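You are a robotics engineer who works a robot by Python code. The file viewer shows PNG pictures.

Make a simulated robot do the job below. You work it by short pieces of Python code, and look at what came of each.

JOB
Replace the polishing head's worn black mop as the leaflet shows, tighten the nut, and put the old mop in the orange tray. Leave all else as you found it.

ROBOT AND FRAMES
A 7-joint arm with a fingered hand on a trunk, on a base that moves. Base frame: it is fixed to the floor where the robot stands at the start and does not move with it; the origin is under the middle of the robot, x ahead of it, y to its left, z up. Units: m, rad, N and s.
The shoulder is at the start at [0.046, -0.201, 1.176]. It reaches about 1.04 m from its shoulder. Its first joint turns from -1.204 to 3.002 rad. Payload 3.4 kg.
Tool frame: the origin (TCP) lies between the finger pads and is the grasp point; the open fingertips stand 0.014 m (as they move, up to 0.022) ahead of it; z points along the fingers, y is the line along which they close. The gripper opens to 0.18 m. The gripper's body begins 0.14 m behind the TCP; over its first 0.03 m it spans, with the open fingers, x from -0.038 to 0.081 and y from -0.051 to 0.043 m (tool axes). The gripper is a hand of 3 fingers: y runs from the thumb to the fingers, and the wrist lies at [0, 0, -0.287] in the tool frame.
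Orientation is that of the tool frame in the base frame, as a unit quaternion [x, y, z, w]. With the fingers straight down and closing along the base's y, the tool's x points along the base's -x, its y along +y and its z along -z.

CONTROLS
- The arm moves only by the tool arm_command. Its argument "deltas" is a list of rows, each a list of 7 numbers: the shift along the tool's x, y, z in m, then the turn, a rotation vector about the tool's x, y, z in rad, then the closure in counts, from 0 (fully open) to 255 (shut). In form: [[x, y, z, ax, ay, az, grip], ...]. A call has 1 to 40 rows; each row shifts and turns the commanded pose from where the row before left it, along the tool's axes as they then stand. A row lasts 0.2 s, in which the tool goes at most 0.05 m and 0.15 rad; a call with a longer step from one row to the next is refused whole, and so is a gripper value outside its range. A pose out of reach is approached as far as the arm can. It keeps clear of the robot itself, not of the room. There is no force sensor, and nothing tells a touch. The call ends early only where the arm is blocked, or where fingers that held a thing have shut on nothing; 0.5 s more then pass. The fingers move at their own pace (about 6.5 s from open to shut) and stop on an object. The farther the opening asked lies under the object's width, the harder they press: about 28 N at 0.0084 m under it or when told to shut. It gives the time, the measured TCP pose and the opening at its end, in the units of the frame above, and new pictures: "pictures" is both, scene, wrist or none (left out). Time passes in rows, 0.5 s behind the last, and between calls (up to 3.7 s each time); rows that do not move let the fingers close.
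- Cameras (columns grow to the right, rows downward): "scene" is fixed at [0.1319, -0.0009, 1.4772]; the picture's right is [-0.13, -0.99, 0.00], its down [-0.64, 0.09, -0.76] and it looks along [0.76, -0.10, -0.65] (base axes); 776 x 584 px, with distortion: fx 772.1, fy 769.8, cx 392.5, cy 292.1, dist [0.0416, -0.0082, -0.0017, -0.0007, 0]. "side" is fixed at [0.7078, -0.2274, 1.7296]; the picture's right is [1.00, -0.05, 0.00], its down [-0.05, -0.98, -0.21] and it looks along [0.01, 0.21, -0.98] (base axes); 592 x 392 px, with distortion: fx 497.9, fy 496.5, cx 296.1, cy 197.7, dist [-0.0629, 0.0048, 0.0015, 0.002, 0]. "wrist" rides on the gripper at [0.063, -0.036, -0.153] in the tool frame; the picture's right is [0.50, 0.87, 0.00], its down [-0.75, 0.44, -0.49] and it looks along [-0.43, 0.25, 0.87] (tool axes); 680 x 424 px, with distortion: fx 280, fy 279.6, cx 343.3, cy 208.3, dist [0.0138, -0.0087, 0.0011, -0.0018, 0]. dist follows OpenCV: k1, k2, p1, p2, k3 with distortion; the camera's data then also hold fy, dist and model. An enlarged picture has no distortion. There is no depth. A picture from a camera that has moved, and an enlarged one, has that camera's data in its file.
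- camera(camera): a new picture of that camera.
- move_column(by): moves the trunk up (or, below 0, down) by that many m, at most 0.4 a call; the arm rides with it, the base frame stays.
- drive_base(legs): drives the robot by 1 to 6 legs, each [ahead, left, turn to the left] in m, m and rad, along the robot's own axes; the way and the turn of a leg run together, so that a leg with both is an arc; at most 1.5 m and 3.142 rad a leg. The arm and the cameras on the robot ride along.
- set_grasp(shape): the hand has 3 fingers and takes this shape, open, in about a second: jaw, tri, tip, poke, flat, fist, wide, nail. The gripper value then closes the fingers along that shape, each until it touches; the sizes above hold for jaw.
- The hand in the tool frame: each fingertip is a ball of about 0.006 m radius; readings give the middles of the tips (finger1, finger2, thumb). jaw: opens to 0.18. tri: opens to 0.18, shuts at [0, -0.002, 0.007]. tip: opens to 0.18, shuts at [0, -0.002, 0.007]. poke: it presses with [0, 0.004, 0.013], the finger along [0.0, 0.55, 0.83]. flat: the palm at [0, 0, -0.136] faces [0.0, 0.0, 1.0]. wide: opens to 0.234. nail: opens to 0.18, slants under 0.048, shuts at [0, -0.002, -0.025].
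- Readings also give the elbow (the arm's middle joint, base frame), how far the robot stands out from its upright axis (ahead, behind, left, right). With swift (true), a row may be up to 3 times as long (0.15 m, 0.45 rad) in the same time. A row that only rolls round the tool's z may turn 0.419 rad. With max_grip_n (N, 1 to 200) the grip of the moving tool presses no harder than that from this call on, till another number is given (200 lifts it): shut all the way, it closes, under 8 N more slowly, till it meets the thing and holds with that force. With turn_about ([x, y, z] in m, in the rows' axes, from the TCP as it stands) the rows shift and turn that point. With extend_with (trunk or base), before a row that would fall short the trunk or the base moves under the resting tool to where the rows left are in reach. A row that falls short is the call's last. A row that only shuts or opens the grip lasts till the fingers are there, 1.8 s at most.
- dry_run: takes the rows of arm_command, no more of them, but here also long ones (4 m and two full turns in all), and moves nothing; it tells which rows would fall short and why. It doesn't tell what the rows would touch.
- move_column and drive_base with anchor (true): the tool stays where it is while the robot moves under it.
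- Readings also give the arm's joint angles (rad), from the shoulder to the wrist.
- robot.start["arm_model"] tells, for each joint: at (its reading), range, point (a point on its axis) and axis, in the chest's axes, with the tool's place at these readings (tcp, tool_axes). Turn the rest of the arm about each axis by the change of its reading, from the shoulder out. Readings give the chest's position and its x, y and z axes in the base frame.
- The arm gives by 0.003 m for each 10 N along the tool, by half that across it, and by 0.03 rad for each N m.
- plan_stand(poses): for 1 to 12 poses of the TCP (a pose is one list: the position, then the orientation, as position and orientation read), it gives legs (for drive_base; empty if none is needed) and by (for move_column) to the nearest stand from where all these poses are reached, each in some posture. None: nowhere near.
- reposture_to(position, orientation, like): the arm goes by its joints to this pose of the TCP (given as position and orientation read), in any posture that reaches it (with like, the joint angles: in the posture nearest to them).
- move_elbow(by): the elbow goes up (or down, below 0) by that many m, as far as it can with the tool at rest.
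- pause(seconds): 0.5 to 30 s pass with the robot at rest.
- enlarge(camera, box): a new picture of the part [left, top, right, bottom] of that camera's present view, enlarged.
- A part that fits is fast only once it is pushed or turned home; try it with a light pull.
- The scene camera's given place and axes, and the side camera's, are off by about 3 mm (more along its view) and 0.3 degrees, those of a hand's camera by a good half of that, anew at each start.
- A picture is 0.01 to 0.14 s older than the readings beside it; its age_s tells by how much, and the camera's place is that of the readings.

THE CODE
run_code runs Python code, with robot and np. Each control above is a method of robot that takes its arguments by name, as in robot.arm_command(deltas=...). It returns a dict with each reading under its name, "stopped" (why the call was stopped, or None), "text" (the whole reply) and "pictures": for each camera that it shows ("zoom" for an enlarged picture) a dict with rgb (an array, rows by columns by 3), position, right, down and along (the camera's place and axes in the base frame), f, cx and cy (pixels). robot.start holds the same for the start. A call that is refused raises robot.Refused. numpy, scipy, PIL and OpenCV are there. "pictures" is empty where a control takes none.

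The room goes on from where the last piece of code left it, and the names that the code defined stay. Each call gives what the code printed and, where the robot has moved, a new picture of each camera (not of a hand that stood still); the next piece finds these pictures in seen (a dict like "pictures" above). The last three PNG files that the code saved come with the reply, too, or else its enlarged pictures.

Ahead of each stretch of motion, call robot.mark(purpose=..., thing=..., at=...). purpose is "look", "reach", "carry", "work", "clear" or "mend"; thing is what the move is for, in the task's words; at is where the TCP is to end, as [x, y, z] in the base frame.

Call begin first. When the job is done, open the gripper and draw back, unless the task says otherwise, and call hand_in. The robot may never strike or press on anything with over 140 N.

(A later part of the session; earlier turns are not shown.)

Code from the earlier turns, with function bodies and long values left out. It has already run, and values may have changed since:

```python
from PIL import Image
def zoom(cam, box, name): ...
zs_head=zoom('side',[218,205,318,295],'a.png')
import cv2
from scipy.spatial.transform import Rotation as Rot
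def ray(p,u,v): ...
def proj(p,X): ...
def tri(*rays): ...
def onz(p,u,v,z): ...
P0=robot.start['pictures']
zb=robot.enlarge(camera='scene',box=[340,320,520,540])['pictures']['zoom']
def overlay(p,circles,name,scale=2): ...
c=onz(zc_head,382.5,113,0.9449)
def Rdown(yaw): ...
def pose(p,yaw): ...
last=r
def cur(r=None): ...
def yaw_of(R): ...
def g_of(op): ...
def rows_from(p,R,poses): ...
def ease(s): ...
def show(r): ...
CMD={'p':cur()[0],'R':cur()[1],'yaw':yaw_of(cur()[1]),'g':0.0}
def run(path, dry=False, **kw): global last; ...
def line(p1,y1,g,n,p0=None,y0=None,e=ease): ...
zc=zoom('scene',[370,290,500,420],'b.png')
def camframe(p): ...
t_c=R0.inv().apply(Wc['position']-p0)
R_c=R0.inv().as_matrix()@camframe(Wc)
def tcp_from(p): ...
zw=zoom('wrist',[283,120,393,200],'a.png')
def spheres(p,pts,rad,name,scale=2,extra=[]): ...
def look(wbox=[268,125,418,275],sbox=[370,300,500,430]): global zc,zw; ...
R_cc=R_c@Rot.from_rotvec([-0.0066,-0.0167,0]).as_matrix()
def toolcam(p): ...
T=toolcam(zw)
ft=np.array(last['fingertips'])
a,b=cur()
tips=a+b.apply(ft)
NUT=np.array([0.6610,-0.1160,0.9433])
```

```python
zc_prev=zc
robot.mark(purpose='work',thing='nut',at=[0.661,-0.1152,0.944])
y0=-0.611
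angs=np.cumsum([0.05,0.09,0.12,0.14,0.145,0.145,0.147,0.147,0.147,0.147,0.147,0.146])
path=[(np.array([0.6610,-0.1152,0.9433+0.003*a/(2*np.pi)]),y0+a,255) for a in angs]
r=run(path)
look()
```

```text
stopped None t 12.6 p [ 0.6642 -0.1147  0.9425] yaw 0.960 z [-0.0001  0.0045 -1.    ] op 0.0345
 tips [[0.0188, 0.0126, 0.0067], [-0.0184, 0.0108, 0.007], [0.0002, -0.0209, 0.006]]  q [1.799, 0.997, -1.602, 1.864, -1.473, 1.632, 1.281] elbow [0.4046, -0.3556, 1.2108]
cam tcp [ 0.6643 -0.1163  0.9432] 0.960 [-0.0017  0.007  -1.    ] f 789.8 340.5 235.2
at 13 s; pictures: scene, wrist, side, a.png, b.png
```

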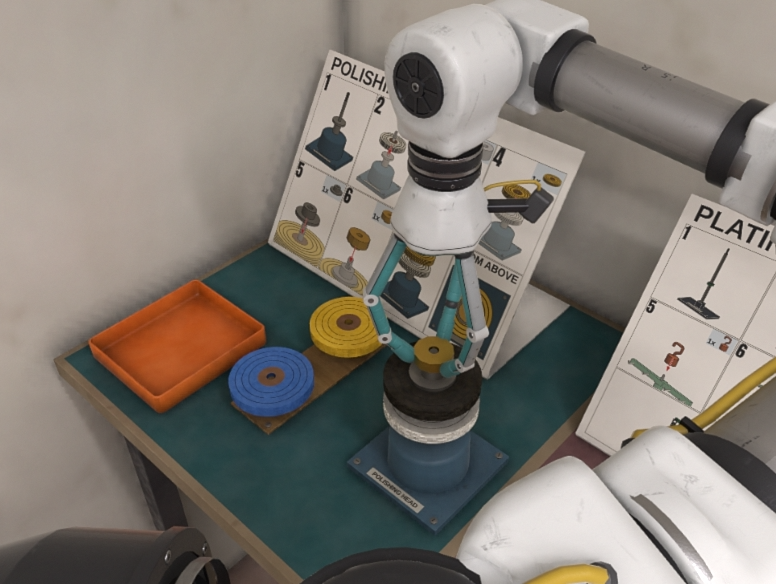

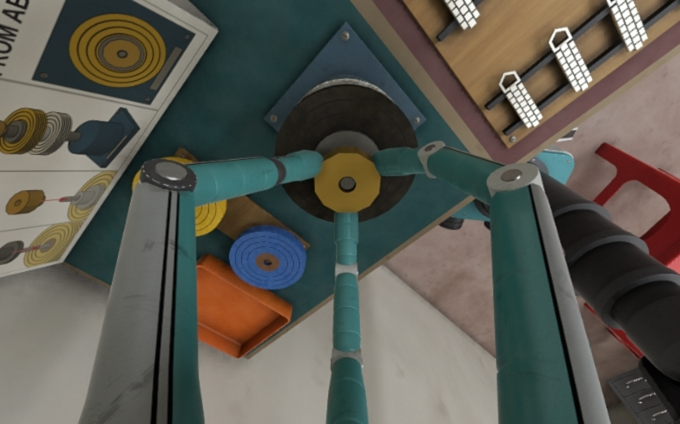

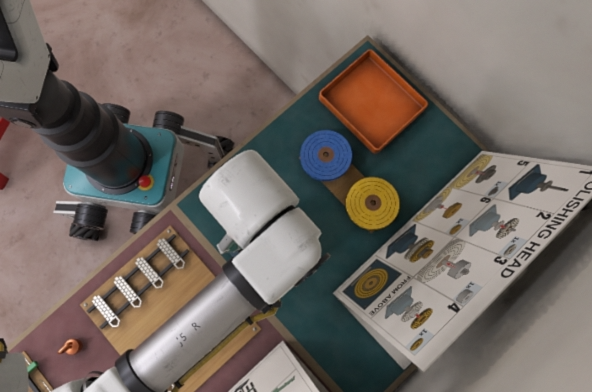

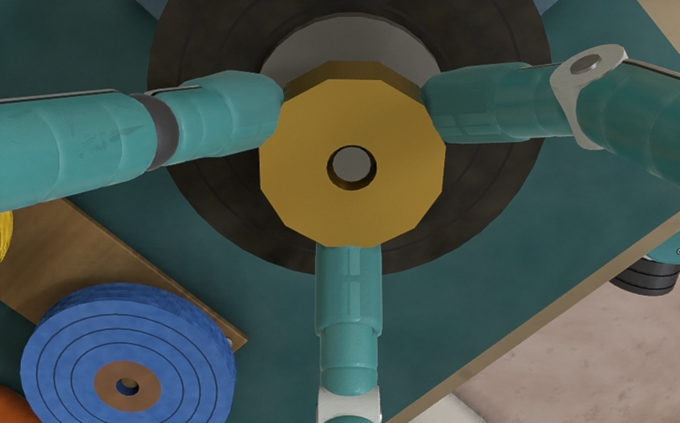

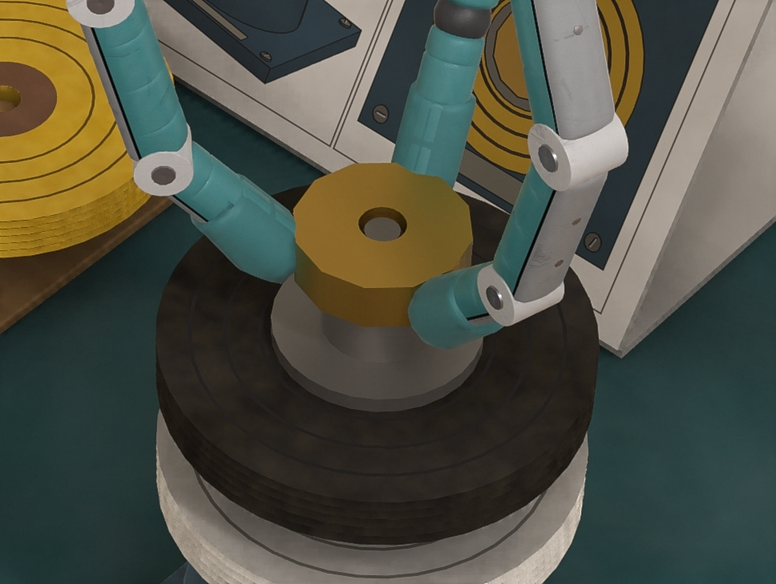

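```python
def nut_rise(p):
    # sub-pixel place of the far rim of the nut's bore and of the front edge of its top, in the scene zoom
    im=p['rgb'].astype(float)
    out=[]
    for u0,u1,v0,v1 in [(378,388,150,216),(372,392,235,300)]:
        col=im[v0:v1,u0:u1,0].mean(1); d=-np.diff(col); i=int(np.argmax(d)); w=np.clip(d[max(i-2,0):i+3],0,None)
        out.append(v0+max(i-2,0)+0.5+(w*np.arange(len(w))).sum()/w.sum())
    return np.array(out)
V0=nut_rise(zc_prev)
PXMM=(proj(zc_prev,[c[0],c[1],0.945])-proj(zc_prev,[c[0],c[1],0.946]))[0,1]
print(V0,PXMM,(V0-nut_rise(zc))/PXMM)
def roll(total,g,dz0=0.0,dz1=0.0,p0=None,y0=None,vmax=0.41):
    p=(CMD['p'] if p0 is None else np.array(p0)).copy(); y=CMD['yaw'] if y0 is None else y0
    s=np.sign(total); rest=abs(total)-2*0.14-2*0.28
    n=int(np.ceil(rest/vmax)); steps=[0.14,0.28]+[rest/n]*n+[0.28,0.14]
    path=[]
    for i,st in enumerate(steps):
        y+=s*st
        if i==0: p=p+[0,0,dz0]
        if i==len(steps)-1: p=p+[0,0,dz1]
        path.append((p.copy(),y,g))
    return path
Y0=-0.611; Y1=Y0+np.radians(330)
robot.mark(purpose='work',thing='nut',at=[0.661,-0.1152,0.9455])
r=run(roll(Y1-CMD['yaw'],255,0.0007,0.0007))
look(); print((V0-nut_rise(zc))/PXMM)
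```

```text
[208.0936 288.6155] 3.269220672698964 [13.9505  0.3856]
stopped None t 16.1 p [ 0.662  -0.1174  0.9454] yaw -1.139 z [ 0.0044 -0.0005 -1.    ] op 0.0347
 tips [[0.0188, 0.0126, 0.0067], [-0.0181, 0.0105, 0.0071], [0.0002, -0.0218, 0.0073]]  q [1.738, 0.997, -1.522, 1.868, -1.503, 1.669, -2.901] elbow [0.404, -0.3578, 1.1987]
cam tcp [ 0.6611 -0.1176  0.9446] -1.138 [ 0.0055  0.0003 -1.    ] f 789.8 340.5 235.2
[14.9784  1.3824]
at 16 s; pictures: scene, wrist, side, a.png, b.png
```

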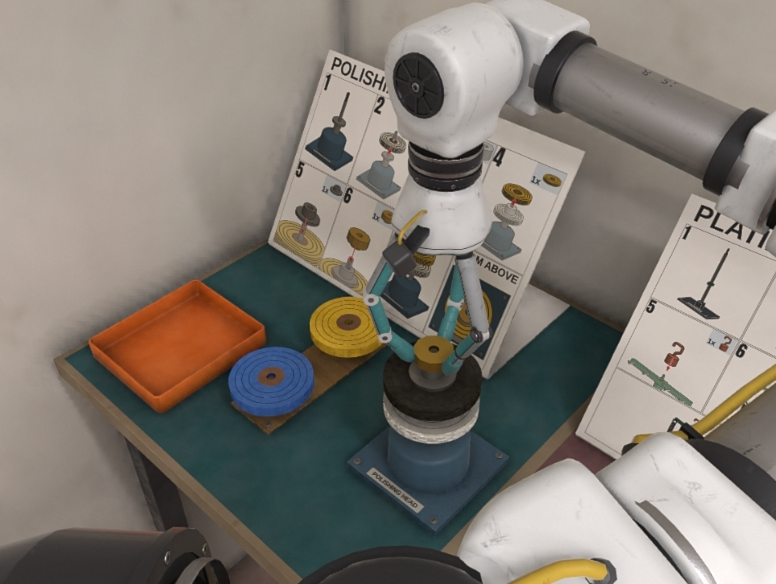

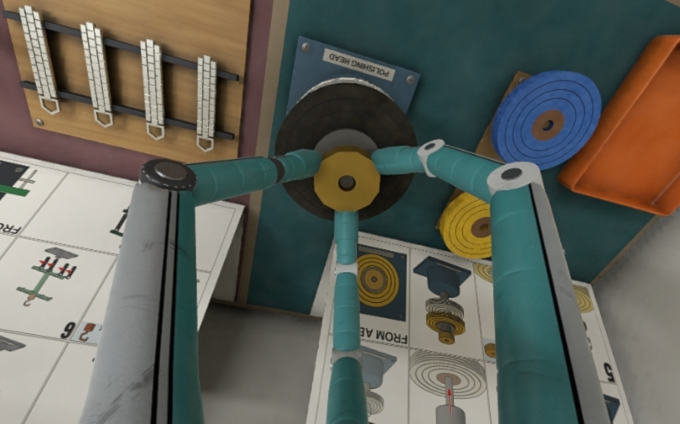

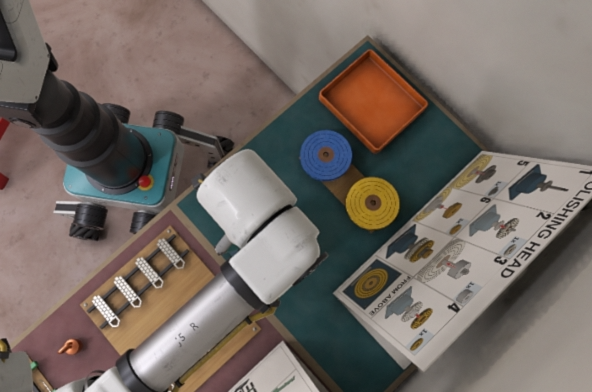

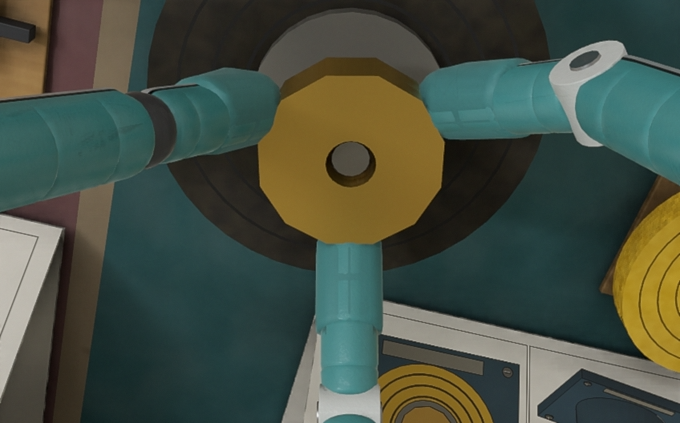

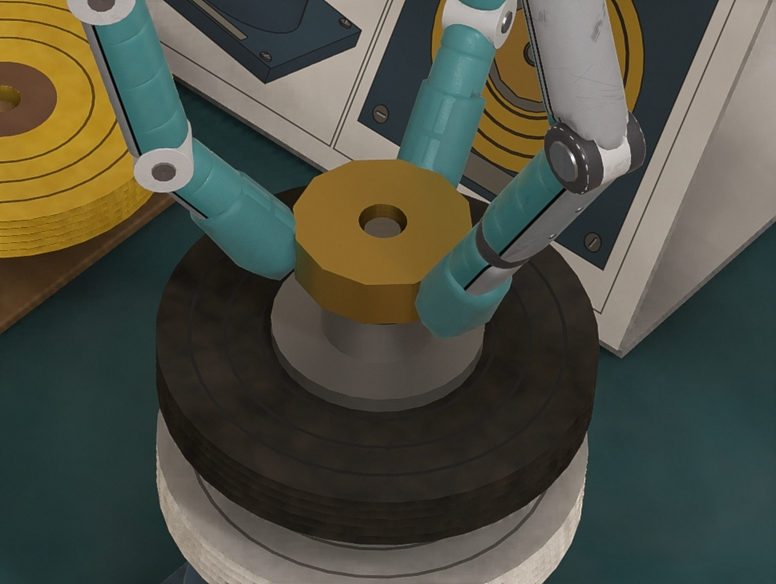

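```python
AX=np.array([0.6610,-0.1152]); ZN=0.9433
rise=0.00138
def rise_of(p):
    im=p['rgb'].astype(float)
    col=im[215:300,372:392,0].mean(1); d=-np.diff(col)
    lo=int(V0[1]-215-(rise*1000+5)*PXMM); lo=max(lo,0); hi=int(V0[1]-215-(rise*1000-3)*PXMM)
    i=lo+int(np.argmax(d[lo:hi])); w=np.clip(d[i-2:i+3],0,None)
    return (V0[1]-(215+i-2+0.5+(w*np.arange(5)).sum()/w.sum()))/PXMM/1000
GO=g_of(0.051)
def unscrew_stroke():
    global rise
    p=CMD['p'].copy()
    robot.mark(purpose='work',thing='nut',at=[*map(float,AX),ZN+rise+0.0023])
    path=[(p,Y1,GO)]
    path+=roll(Y0-Y1,GO,dz1=ZN+rise-p[2])
    q=path[-1][0]
    path+=[(q,Y0,255)]
    path+=roll(Y1-Y0,255,0.001,0.0013,p0=q,y0=Y0)
    r=run(path,max_grip_n=16)
    look()
    new=rise_of(zc); print('rise %.2f mm, step %.2f'%(new*1000,(new-rise)*1000))
    ok=abs(new-rise-0.001375)<0.0002 and not r['stopped']
    rise=new
    return ok
print(unscrew_stroke())
```

```text
stopped None t 25.5 p [ 0.6615 -0.117   0.9461] yaw -1.134 z [-0.0006  0.0028 -1.    ] op 0.0351
 tips [[0.0214, 0.0121, 0.0073], [-0.0196, 0.0119, 0.0074], [0.0008, -0.0219, 0.0063]]  q [1.714, 0.998, -1.487, 1.866, -1.506, 1.688, -2.908] elbow [0.4049, -0.3563, 1.1939]
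cam tcp [ 0.6604 -0.116   0.9476] -1.135 [ 0.0024  0.0028 -1.    ] f 789.8 340.5 235.2
rise 2.75 mm, step 1.37
True
at 26 s; pictures: scene, wrist, side, a.png, b.png
```

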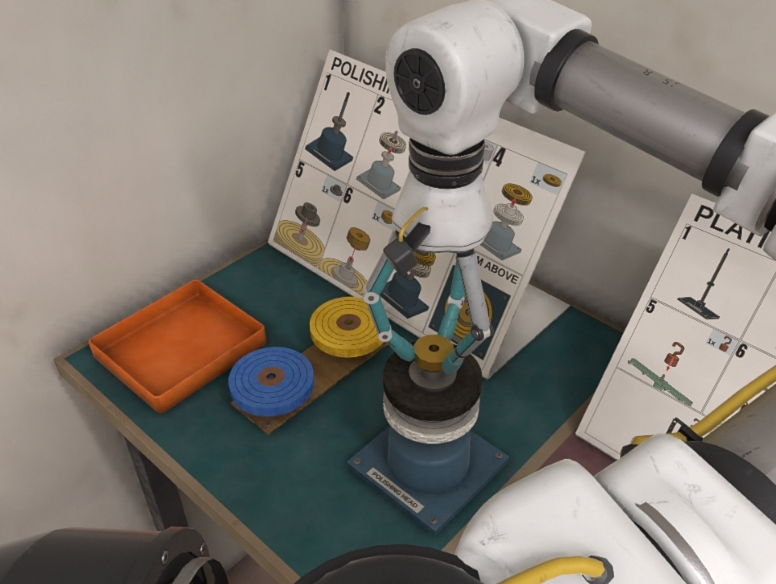

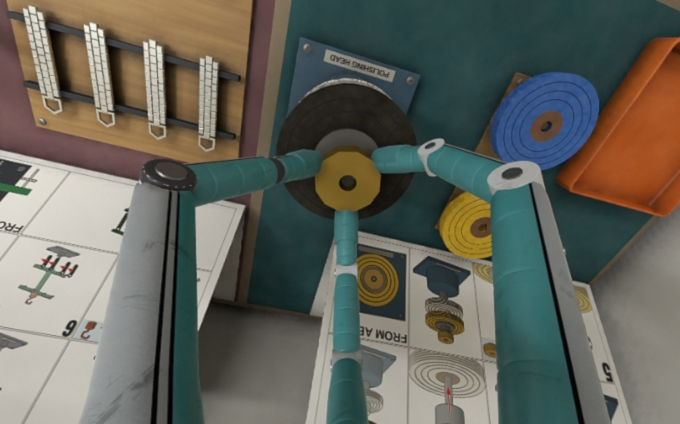

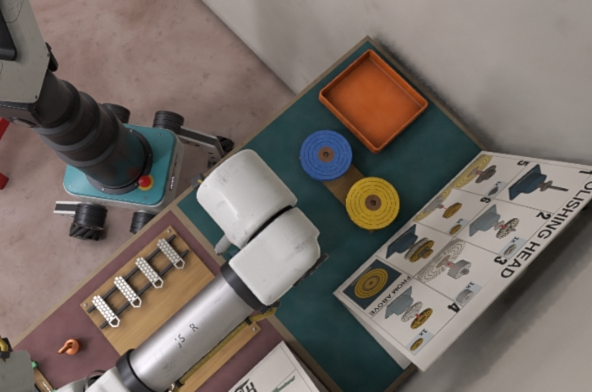

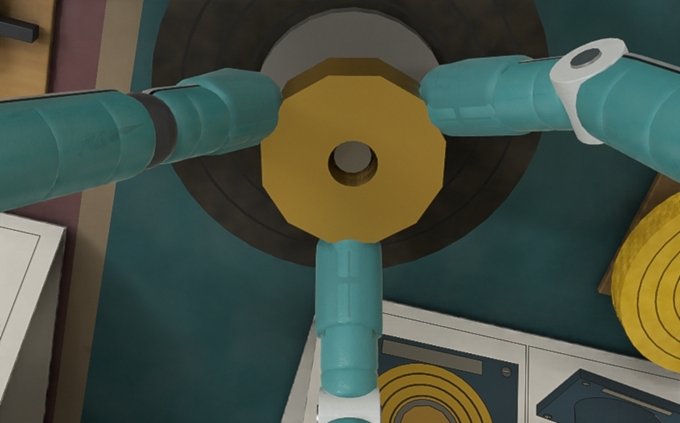

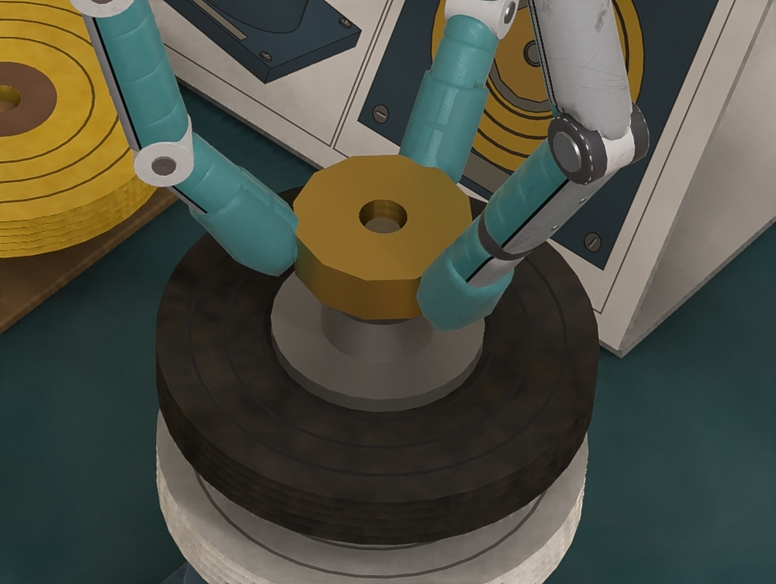

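```python
for k in range(2):
    ok=unscrew_stroke()
    if not ok: break
print(k,ok)
```

```text
stopped None t 34.9 p [ 0.6612 -0.117   0.9484] yaw -1.133 z [ 0.  0. -1.] op 0.0337
 tips [[0.0222, 0.012, 0.0083], [-0.0196, 0.0119, 0.0074], [-0.0001, -0.0228, 0.0072]]  q [1.738, 0.998, -1.499, 1.868, -1.496, 1.689, -2.906] elbow [0.4045, -0.3591, 1.1945]
cam tcp [ 0.6595 -0.1164  0.9493] -1.132 [ 0.0032  0.0018 -1.    ] f 789.8 340.5 235.2
rise 4.10 mm, step 1.36
stopped None t 44.4 p [ 0.662  -0.1161  0.9489] yaw -1.134 z [ 0.  0. -1.] op 0.0353
 tips [[0.0216, 0.0118, 0.0068], [-0.0196, 0.0119, 0.0074], [0.0002, -0.0221, 0.0059]]  q [1.724, 0.995, -1.492, 1.866, -1.503, 1.689, -2.902] elbow [0.4068, -0.3565, 1.1957]
cam tcp [ 0.6609 -0.117   0.9504] -1.135 [ 0.0026  0.0004 -1.    ] f 789.8 340.5 235.2
rise 5.51 mm, step 1.40
1 True
at 44 s; pictures: scene, wrist, side, a.png, b.png
```

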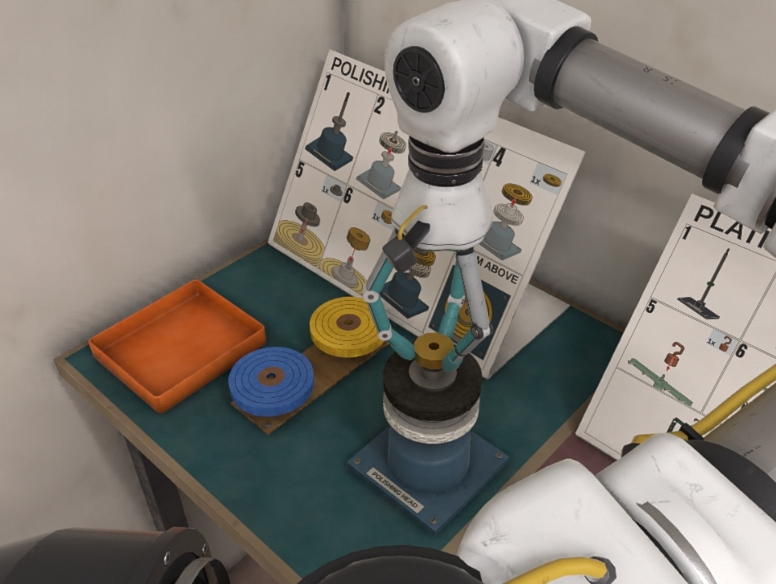

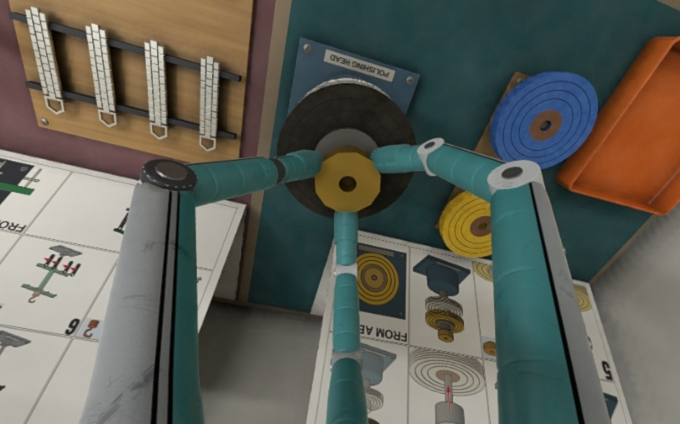

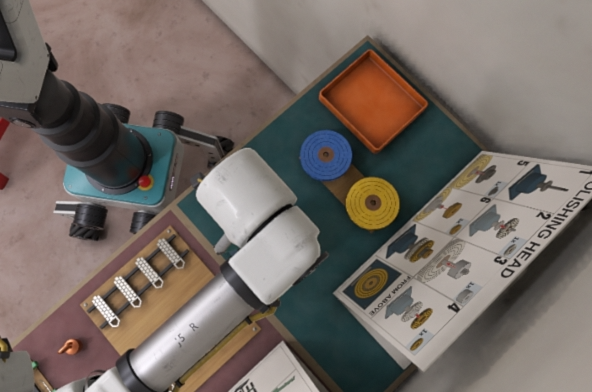

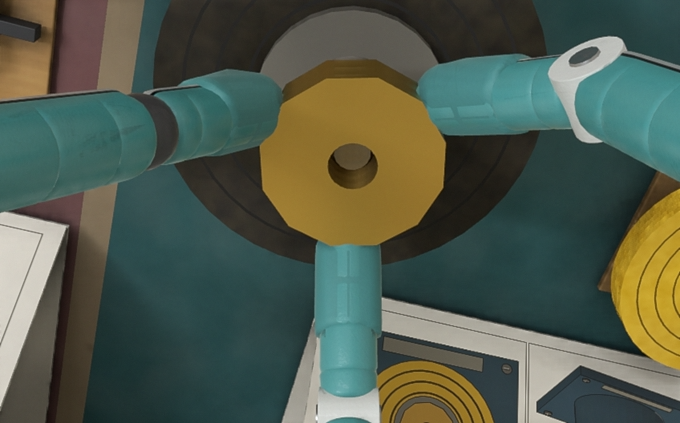

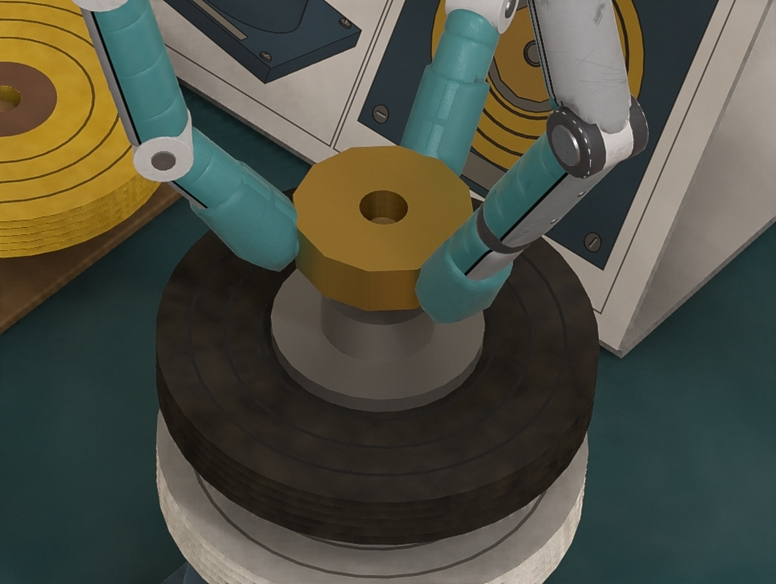

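```python
for k in range(3):
    ok=unscrew_stroke()
    if not ok: break
print(k,ok)
```

```text
stopped None t 54.0 p [ 0.6622 -0.1165  0.9516] yaw -1.133 z [ 0.0006 -0.0028 -1.    ] op 0.0355
 tips [[0.0205, 0.0124, 0.0068], [-0.02, 0.0106, 0.0066], [-0.0001, -0.0211, 0.0065]]  q [1.742, 0.993, -1.496, 1.866, -1.494, 1.698, -2.902] elbow [0.4065, -0.3595, 1.1955]
cam tcp [ 0.6608 -0.1159  0.9516] -1.133 [ 0.0023  0.0001 -1.    ] f 789.8 340.5 235.2
rise 8.11 mm, step 2.61
0 False
at 54 s; pictures: scene, wrist, side, a.png, b.png
```

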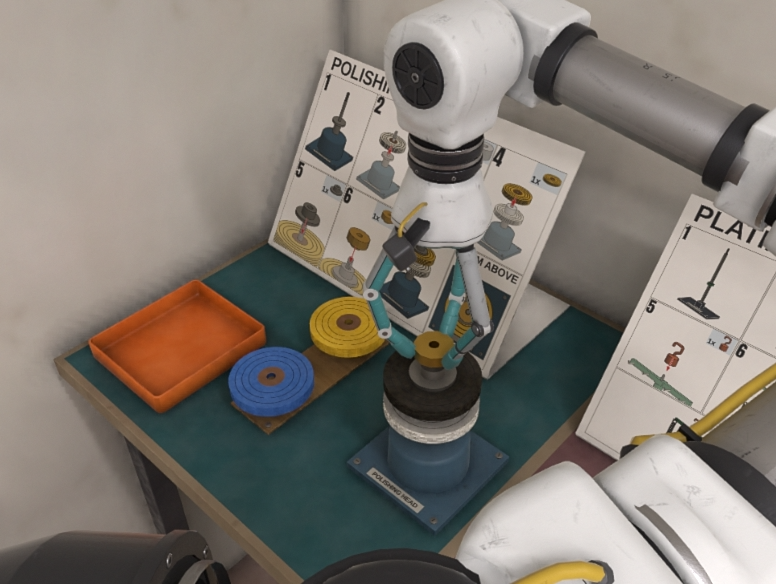

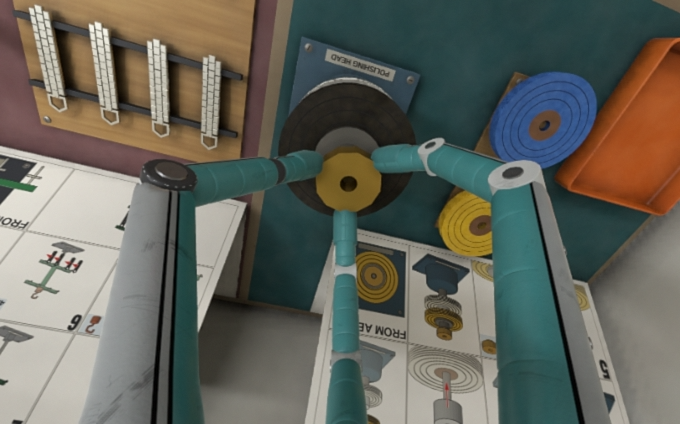

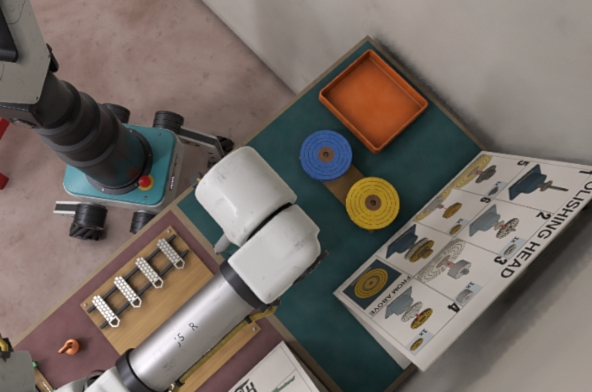

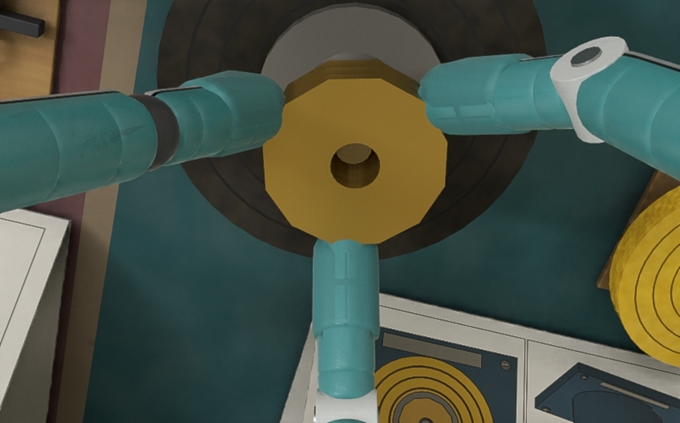

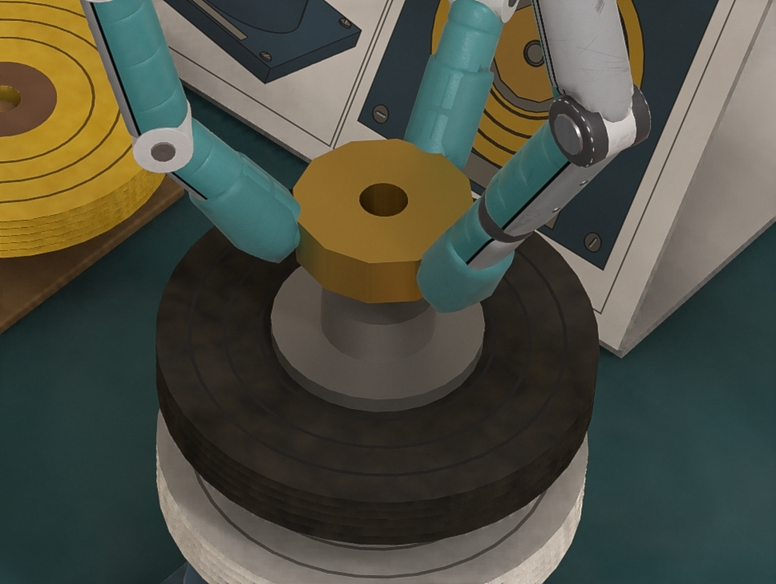

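```python
zw_nutfree,zc_nutfree=zw,zc
PARK_N=np.array([0.600,0.005])
robot.mark(purpose='carry',thing='nut',at=[*map(float,PARK_N),0.780])
r=run(line([*AX,0.985],CMD['yaw'],255,6,e=lambda s:ease(s)**1.3))
look(sbox=[370,280,500,410])
```

```text
stopped None t 56.4 p [ 0.6617 -0.1158  0.9857] yaw -1.134 z [ 0.0006 -0.0028 -1.    ] op 0.0356
 tips [[0.0205, 0.0124, 0.0068], [-0.0203, 0.012, 0.0076], [-0.0001, -0.0211, 0.0065]]  q [1.792, 0.983, -1.484, 1.848, -1.45, 1.744, -2.901] elbow [0.4067, -0.3541, 1.216]
cam tcp [ 0.6596 -0.1156  0.9859] -1.135 [ 0.0024 -0.003  -1.    ] f 789.8 340.5 235.2
at 56 s; pictures: scene, wrist, side, a.png, b.png
```

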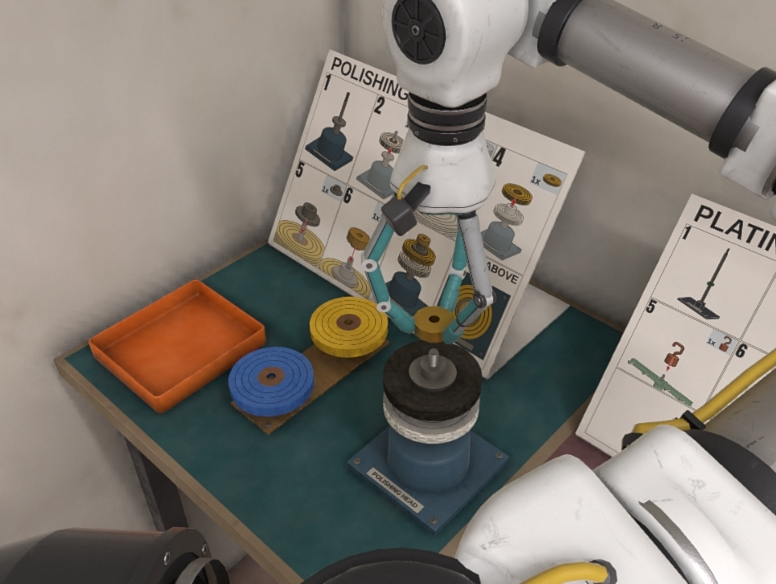

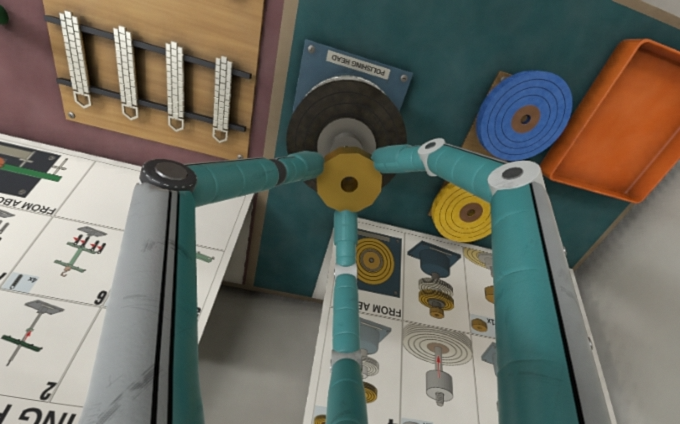

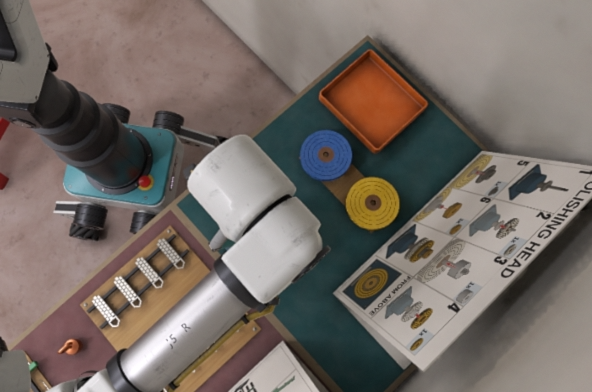

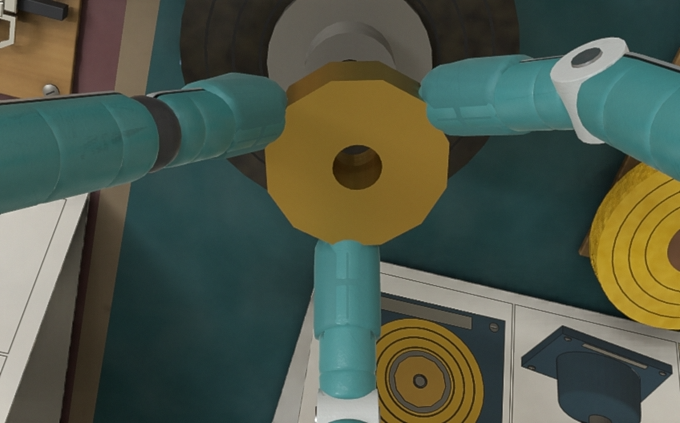

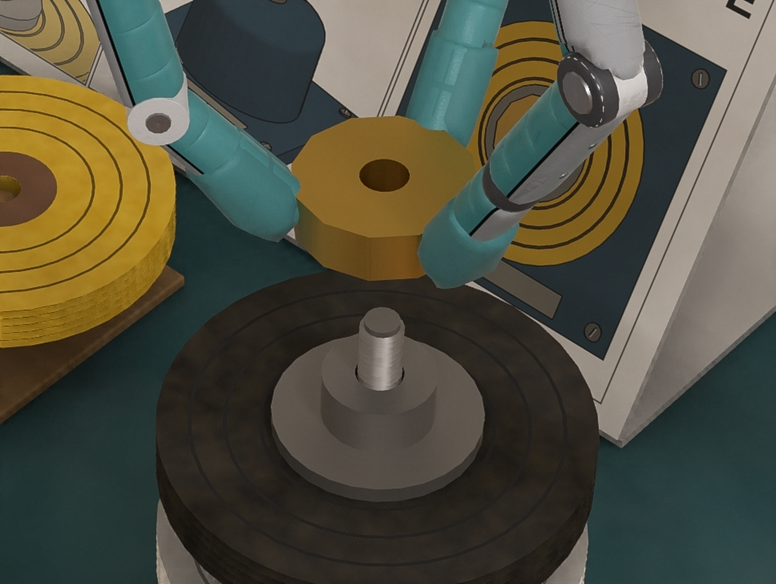

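```python
TW=toolcam(seen['wrist'])
def onplane(p,u,v,n):
    o,d=ray(p,u,v); n=np.array(n); return o-d*(o@n)/(d@n)
print('thumb knuckle',onplane(TW,170,182,[1,0,0]),'finger',onplane(TW,513,183,[0.5,-0.866,0]))
zsp=zoom('scene',[395,335,471,395],'a.png')
L=[(0.9434,0.004),(0.9424,0.005),(0.927,0.013),(0.927,0.0055),(0.915,0.013),(0.915,0.024),(0.911,0.024)]
overlay(zsp,[([c[0],c[1],z],r) for z,r in L],'a.png')
za=zoom('scene',[385,515,465,575],'b.png')
zs0=P0['side']
Image.fromarray(cv2.resize(np.ascontiguousarray(zs0['rgb'][185:225,155:215]),None,fx=12,fy=12,interpolation=cv2.INTER_CUBIC)).save('c.png')
# plate corners at the mat, from the scene zoom (plate's near corner is vertical)
top=onz(zb,401,558,0.7728); print(top)
for z in (0.762,0.764,0.766): print(z,proj(zb,[top[0],top[1],z]))
print(tri(ray(zs_head,97.5,174),ray(zb,401,558)))
zb2=zoom('scene',[400,490,470,545],'b.png')
```

```text
thumb knuckle [ 0.     -0.0659 -0.0692] finger [ 0.0553  0.0319 -0.0679]
a.png {'position': array([ 0.1319, -0.0009,  1.4772]), 'right': array([-0.1336, -0.991 ,  0.    ]), 'down': array([-0.64  ,  0.0862, -0.7635]), 'along': array([ 0.7567, -0.102 , -0.6458]), 'f': 7492.7, 'cx': -5.2, 'cy': -417.8, 'age_s': 0.034, 'rgb': (584, 776, 3)}
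b.png {'position': array([ 0.1319, -0.0009,  1.4772]), 'right': array([-0.1336, -0.991 ,  0.    ]), 'down': array([-0.64  ,  0.0862, -0.7635]), 'along': array([ 0.7567, -0.102 , -0.6458]), 'f': 7507.2, 'cx': 72.5, 'cy': -2167.0, 'age_s': 0.034, 'rgb': (584, 776, 3)}
[ 0.5728 -0.1046  0.7728]
0.762 [[400.0372 573.4086]]
0.764 [[400.2161 570.562 ]]
0.766 [[400.3955 567.7063]]
(array([ 0.5717, -0.1058,  0.7737]), [0.0015, 0.0015])
b.png {'position': array([ 0.1319, -0.0009,  1.4772]), 'right': array([-0.1336, -0.991 ,  0.    ]), 'down': array([-0.64  ,  0.0862, -0.7635]), 'along': array([ 0.7567, -0.102 , -0.6458]), 'f': 8216.7, 'cx': -64.2, 'cy': -2108.9, 'age_s': 0.034, 'rgb': (584, 776, 3)}
at 56 s; pictures: a.png, c.png, b.png
```

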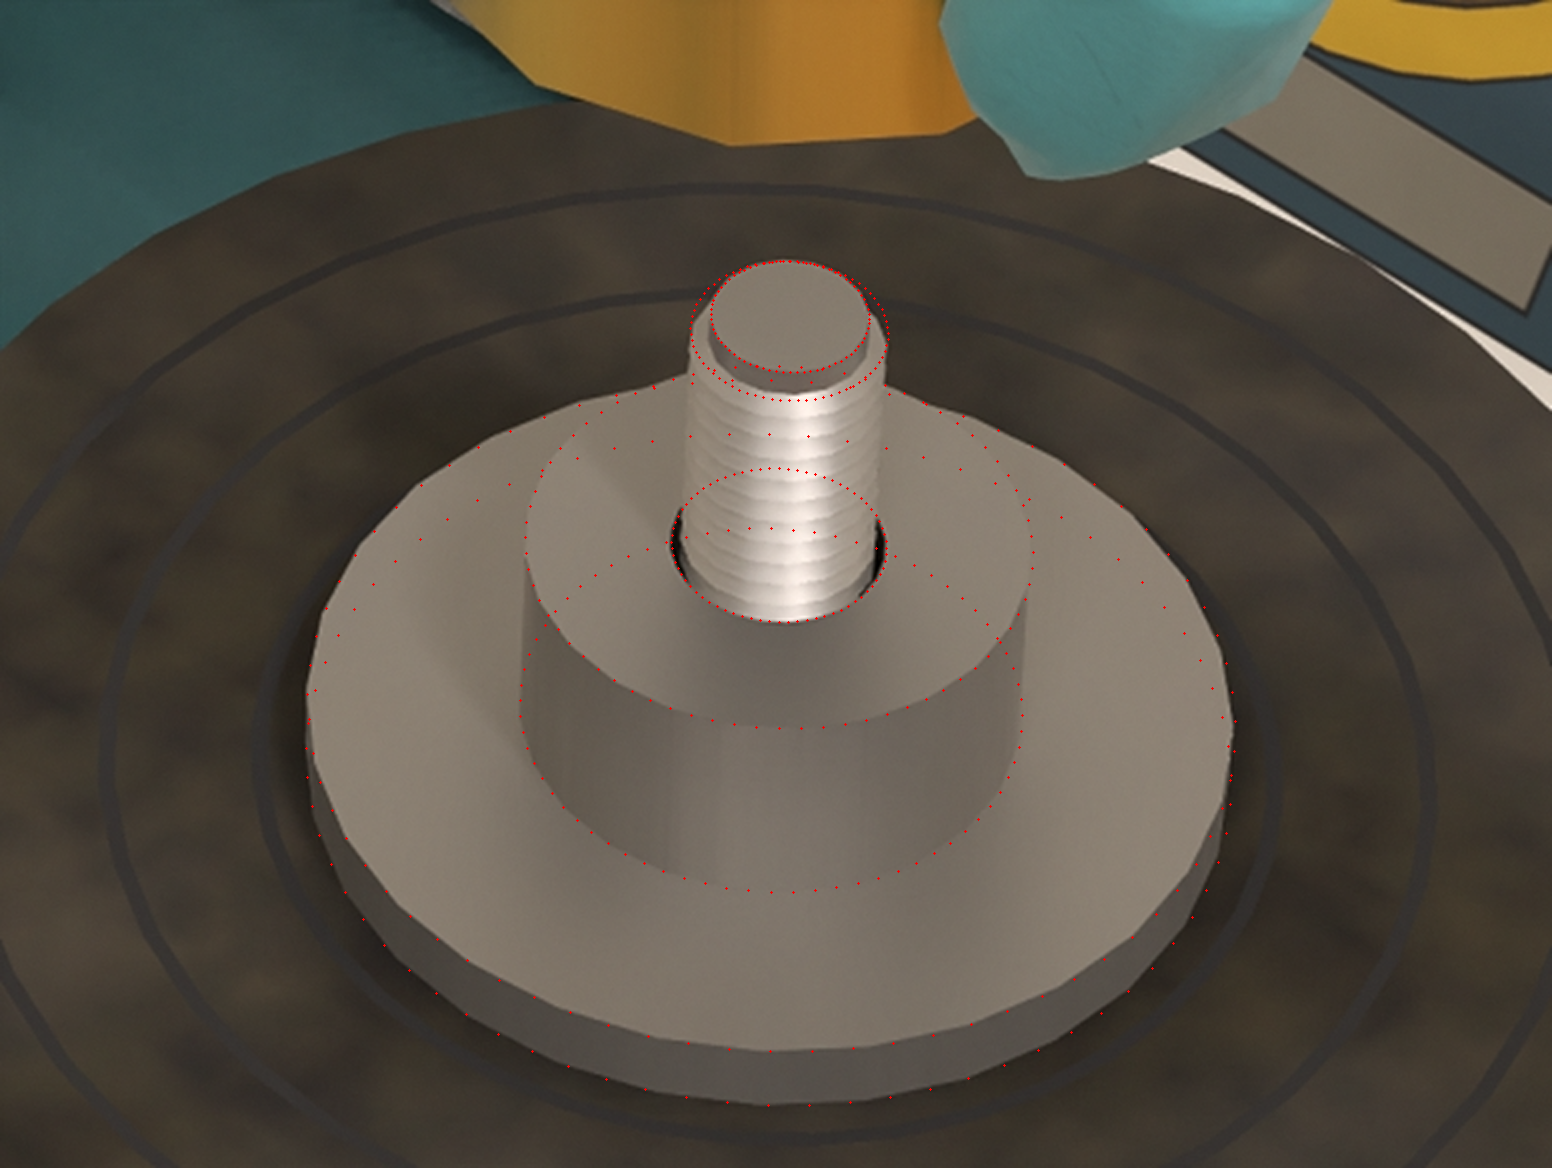

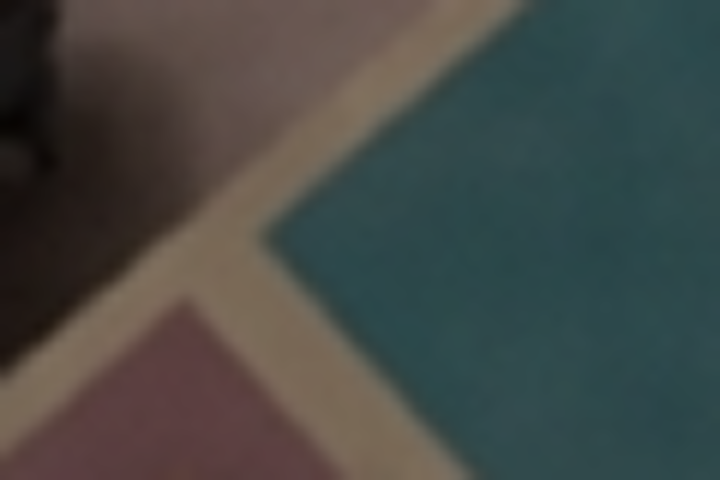

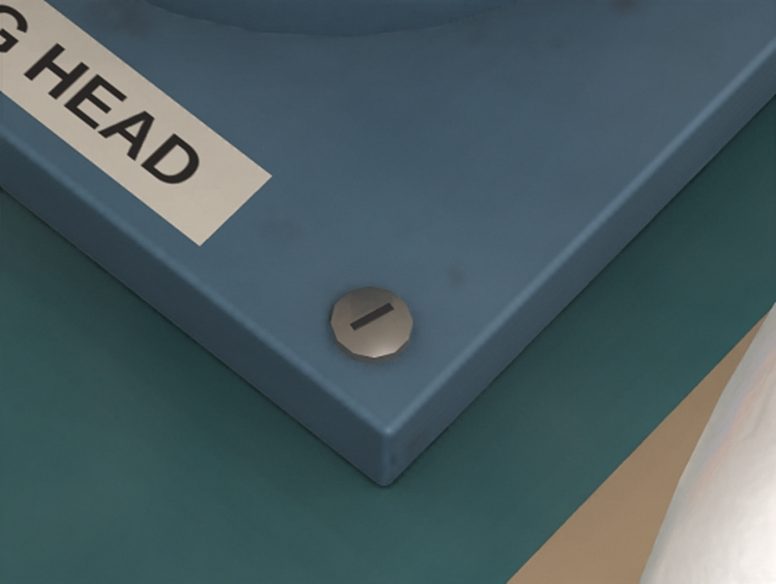

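```python
from scipy.special import comb
def bez(ctrl,y1,g,n,y0=None,e=ease,p0=None,yspan=(0,1)):
    C=np.array([CMD['p'] if p0 is None else p0]+[list(x) for x in ctrl],float); m=len(C)-1
    t=np.linspace(0,1,400); B=sum(comb(m,k)*np.outer(t**k*(1-t)**(m-k),C[k]) for k in range(m+1))
    s=np.r_[0,np.cumsum(np.linalg.norm(np.diff(B,axis=0),axis=1))]; s/=s[-1]
    y0=CMD['yaw'] if y0 is None else y0
    out=[]
    for i in range(n):
        u=e((i+1)/n)
        w=ease(float(np.clip(((i+1)/n-yspan[0])/(yspan[1]-yspan[0]),0,1)))
        out.append((np.array([np.interp(u,s,B[:,j]) for j in range(3)]),y0+(y1-y0)*w,g(u) if callable(g) else g))
    return out
PARK_N=np.array([0.600,0.012])
YN=CMD['yaw']
path=bez([[0.63,-0.05,0.99],[*PARK_N,0.99],[*PARK_N,0.92],[*PARK_N,0.87],[*PARK_N,0.787]],YN,255,14)
for q in path: print(q[0],np.linalg.norm(q[0][:2]-AX))
run(path,dry=True)
robot.mark(purpose='carry',thing='nut',at=[*map(float,PARK_N),0.780])
r=run(path)
u,v=proj(P0['scene'],[*PARK_N,0.78])[0]
look(sbox=[int(u-65),int(v-75),int(u+65),int(v+45)])
```

```text
[ 0.6591 -0.1113  0.9853] 0.004359415554095004
[ 0.6539 -0.1002  0.986 ] 0.016573544701178215
[ 0.6458 -0.0833  0.9864] 0.035354431712689025
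[ 0.6354 -0.0617  0.985 ] 0.05933127593630974
[ 0.6237 -0.0372  0.9786] 0.08647666547621248
[ 0.6126 -0.0141  0.9623] 0.11210369639095163
[0.6052 0.0012 0.9356] 0.12912748394329035
[0.6017 0.0084 0.9048] 0.1370611137597094
[0.6005 0.011  0.8744] 0.1400076983814069
[0.6001 0.0118 0.8464] 0.1408697280676606
[0.6    0.012  0.8224] 0.1410479494863208
[0.6    0.012  0.8036] 0.14106935621530958
[0.6    0.012  0.7914] 0.14107033243331887
[0.6   0.012 0.787] 0.14107033706630182
every row is in reach
stopped None t 59.8 p [0.6019 0.0109 0.7865] yaw -1.134 z [ 0.0006 -0.0028 -1.    ] op 0.0356
 tips [[0.021, 0.0114, 0.0068], [-0.0203, 0.012, 0.0076], [-0.0001, -0.0211, 0.0065]]  q [1.511, 0.782, -1.676, 2.066, -1.766, 1.443, -2.475] elbow [0.4735, -0.3134, 1.1299]
cam tcp [0.5994 0.0119 0.7871] -1.135 [ 0.0008 -0.0016 -1.    ] f 789.8 340.5 235.2
at 60 s; pictures: scene, wrist, side, a.png, b.png
```

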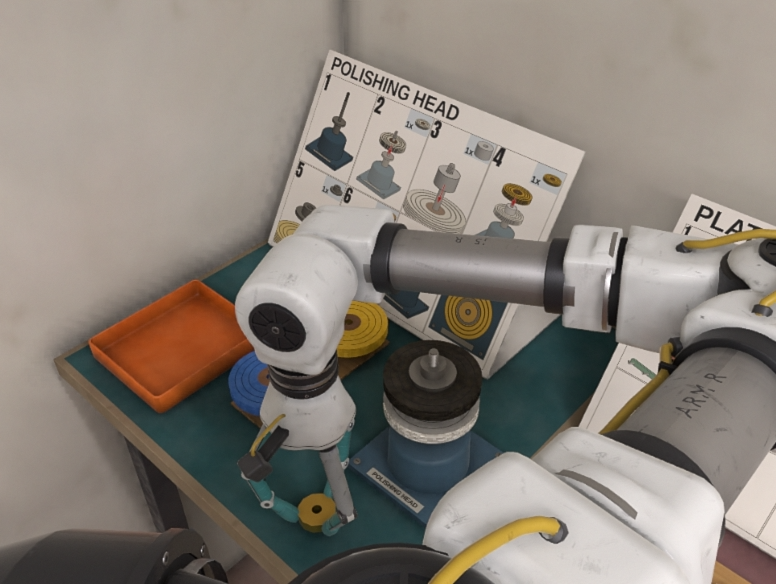

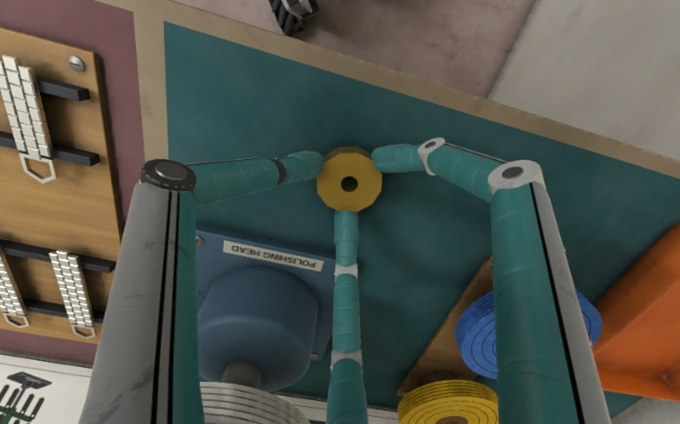

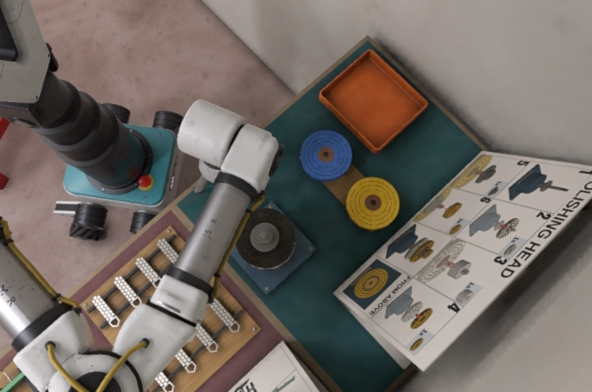

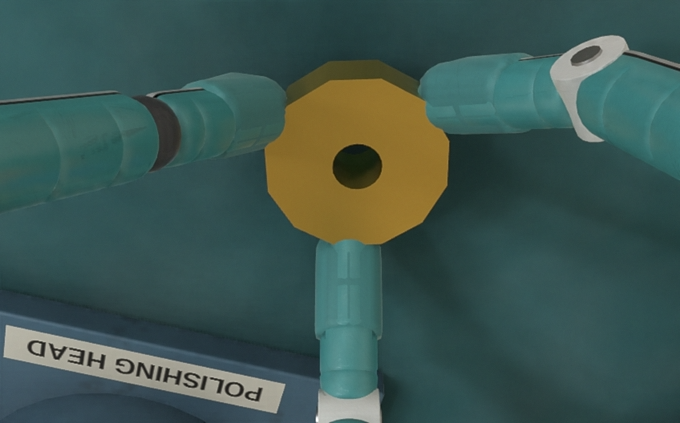

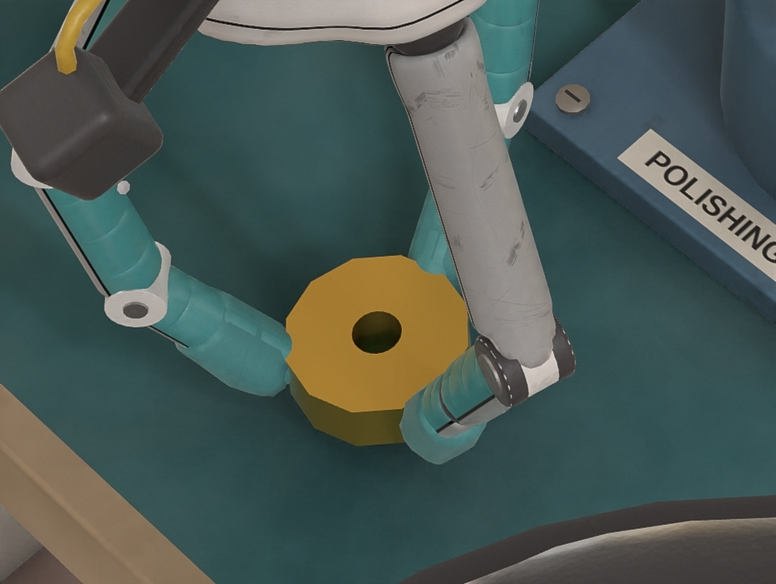

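```python
SB_N=[int(u-65),int(v-75),int(u+65),int(v+45)]
print(onz(zc,376.5,332,0.7889))
path=line([*PARK_N,0.7797],YN,255,3)
path+=[(path[-1][0],YN,255),(path[-1][0],YN,g_of(0.054))]
r=run(path)
look(sbox=SB_N)
```

```text
[0.6035 0.0145 0.7889]
stopped None t 61.8 p [0.6021 0.0109 0.7789] yaw -1.134 z [ 0.0006 -0.0028 -1.    ] op 0.0535
 tips [[0.0291, 0.0165, 0.0079], [-0.0276, 0.0164, 0.0074], [-0.0005, -0.0324, 0.007]]  q [1.499, 0.778, -1.681, 2.059, -1.782, 1.435, -2.475] elbow [0.4717, -0.3126, 1.1249]
cam tcp [0.6017 0.0111 0.7788] -1.131 [ 0.0012 -0.0003 -1.    ] f 789.8 340.5 235.2
at 62 s; pictures: scene, wrist, side, a.png, b.png
```

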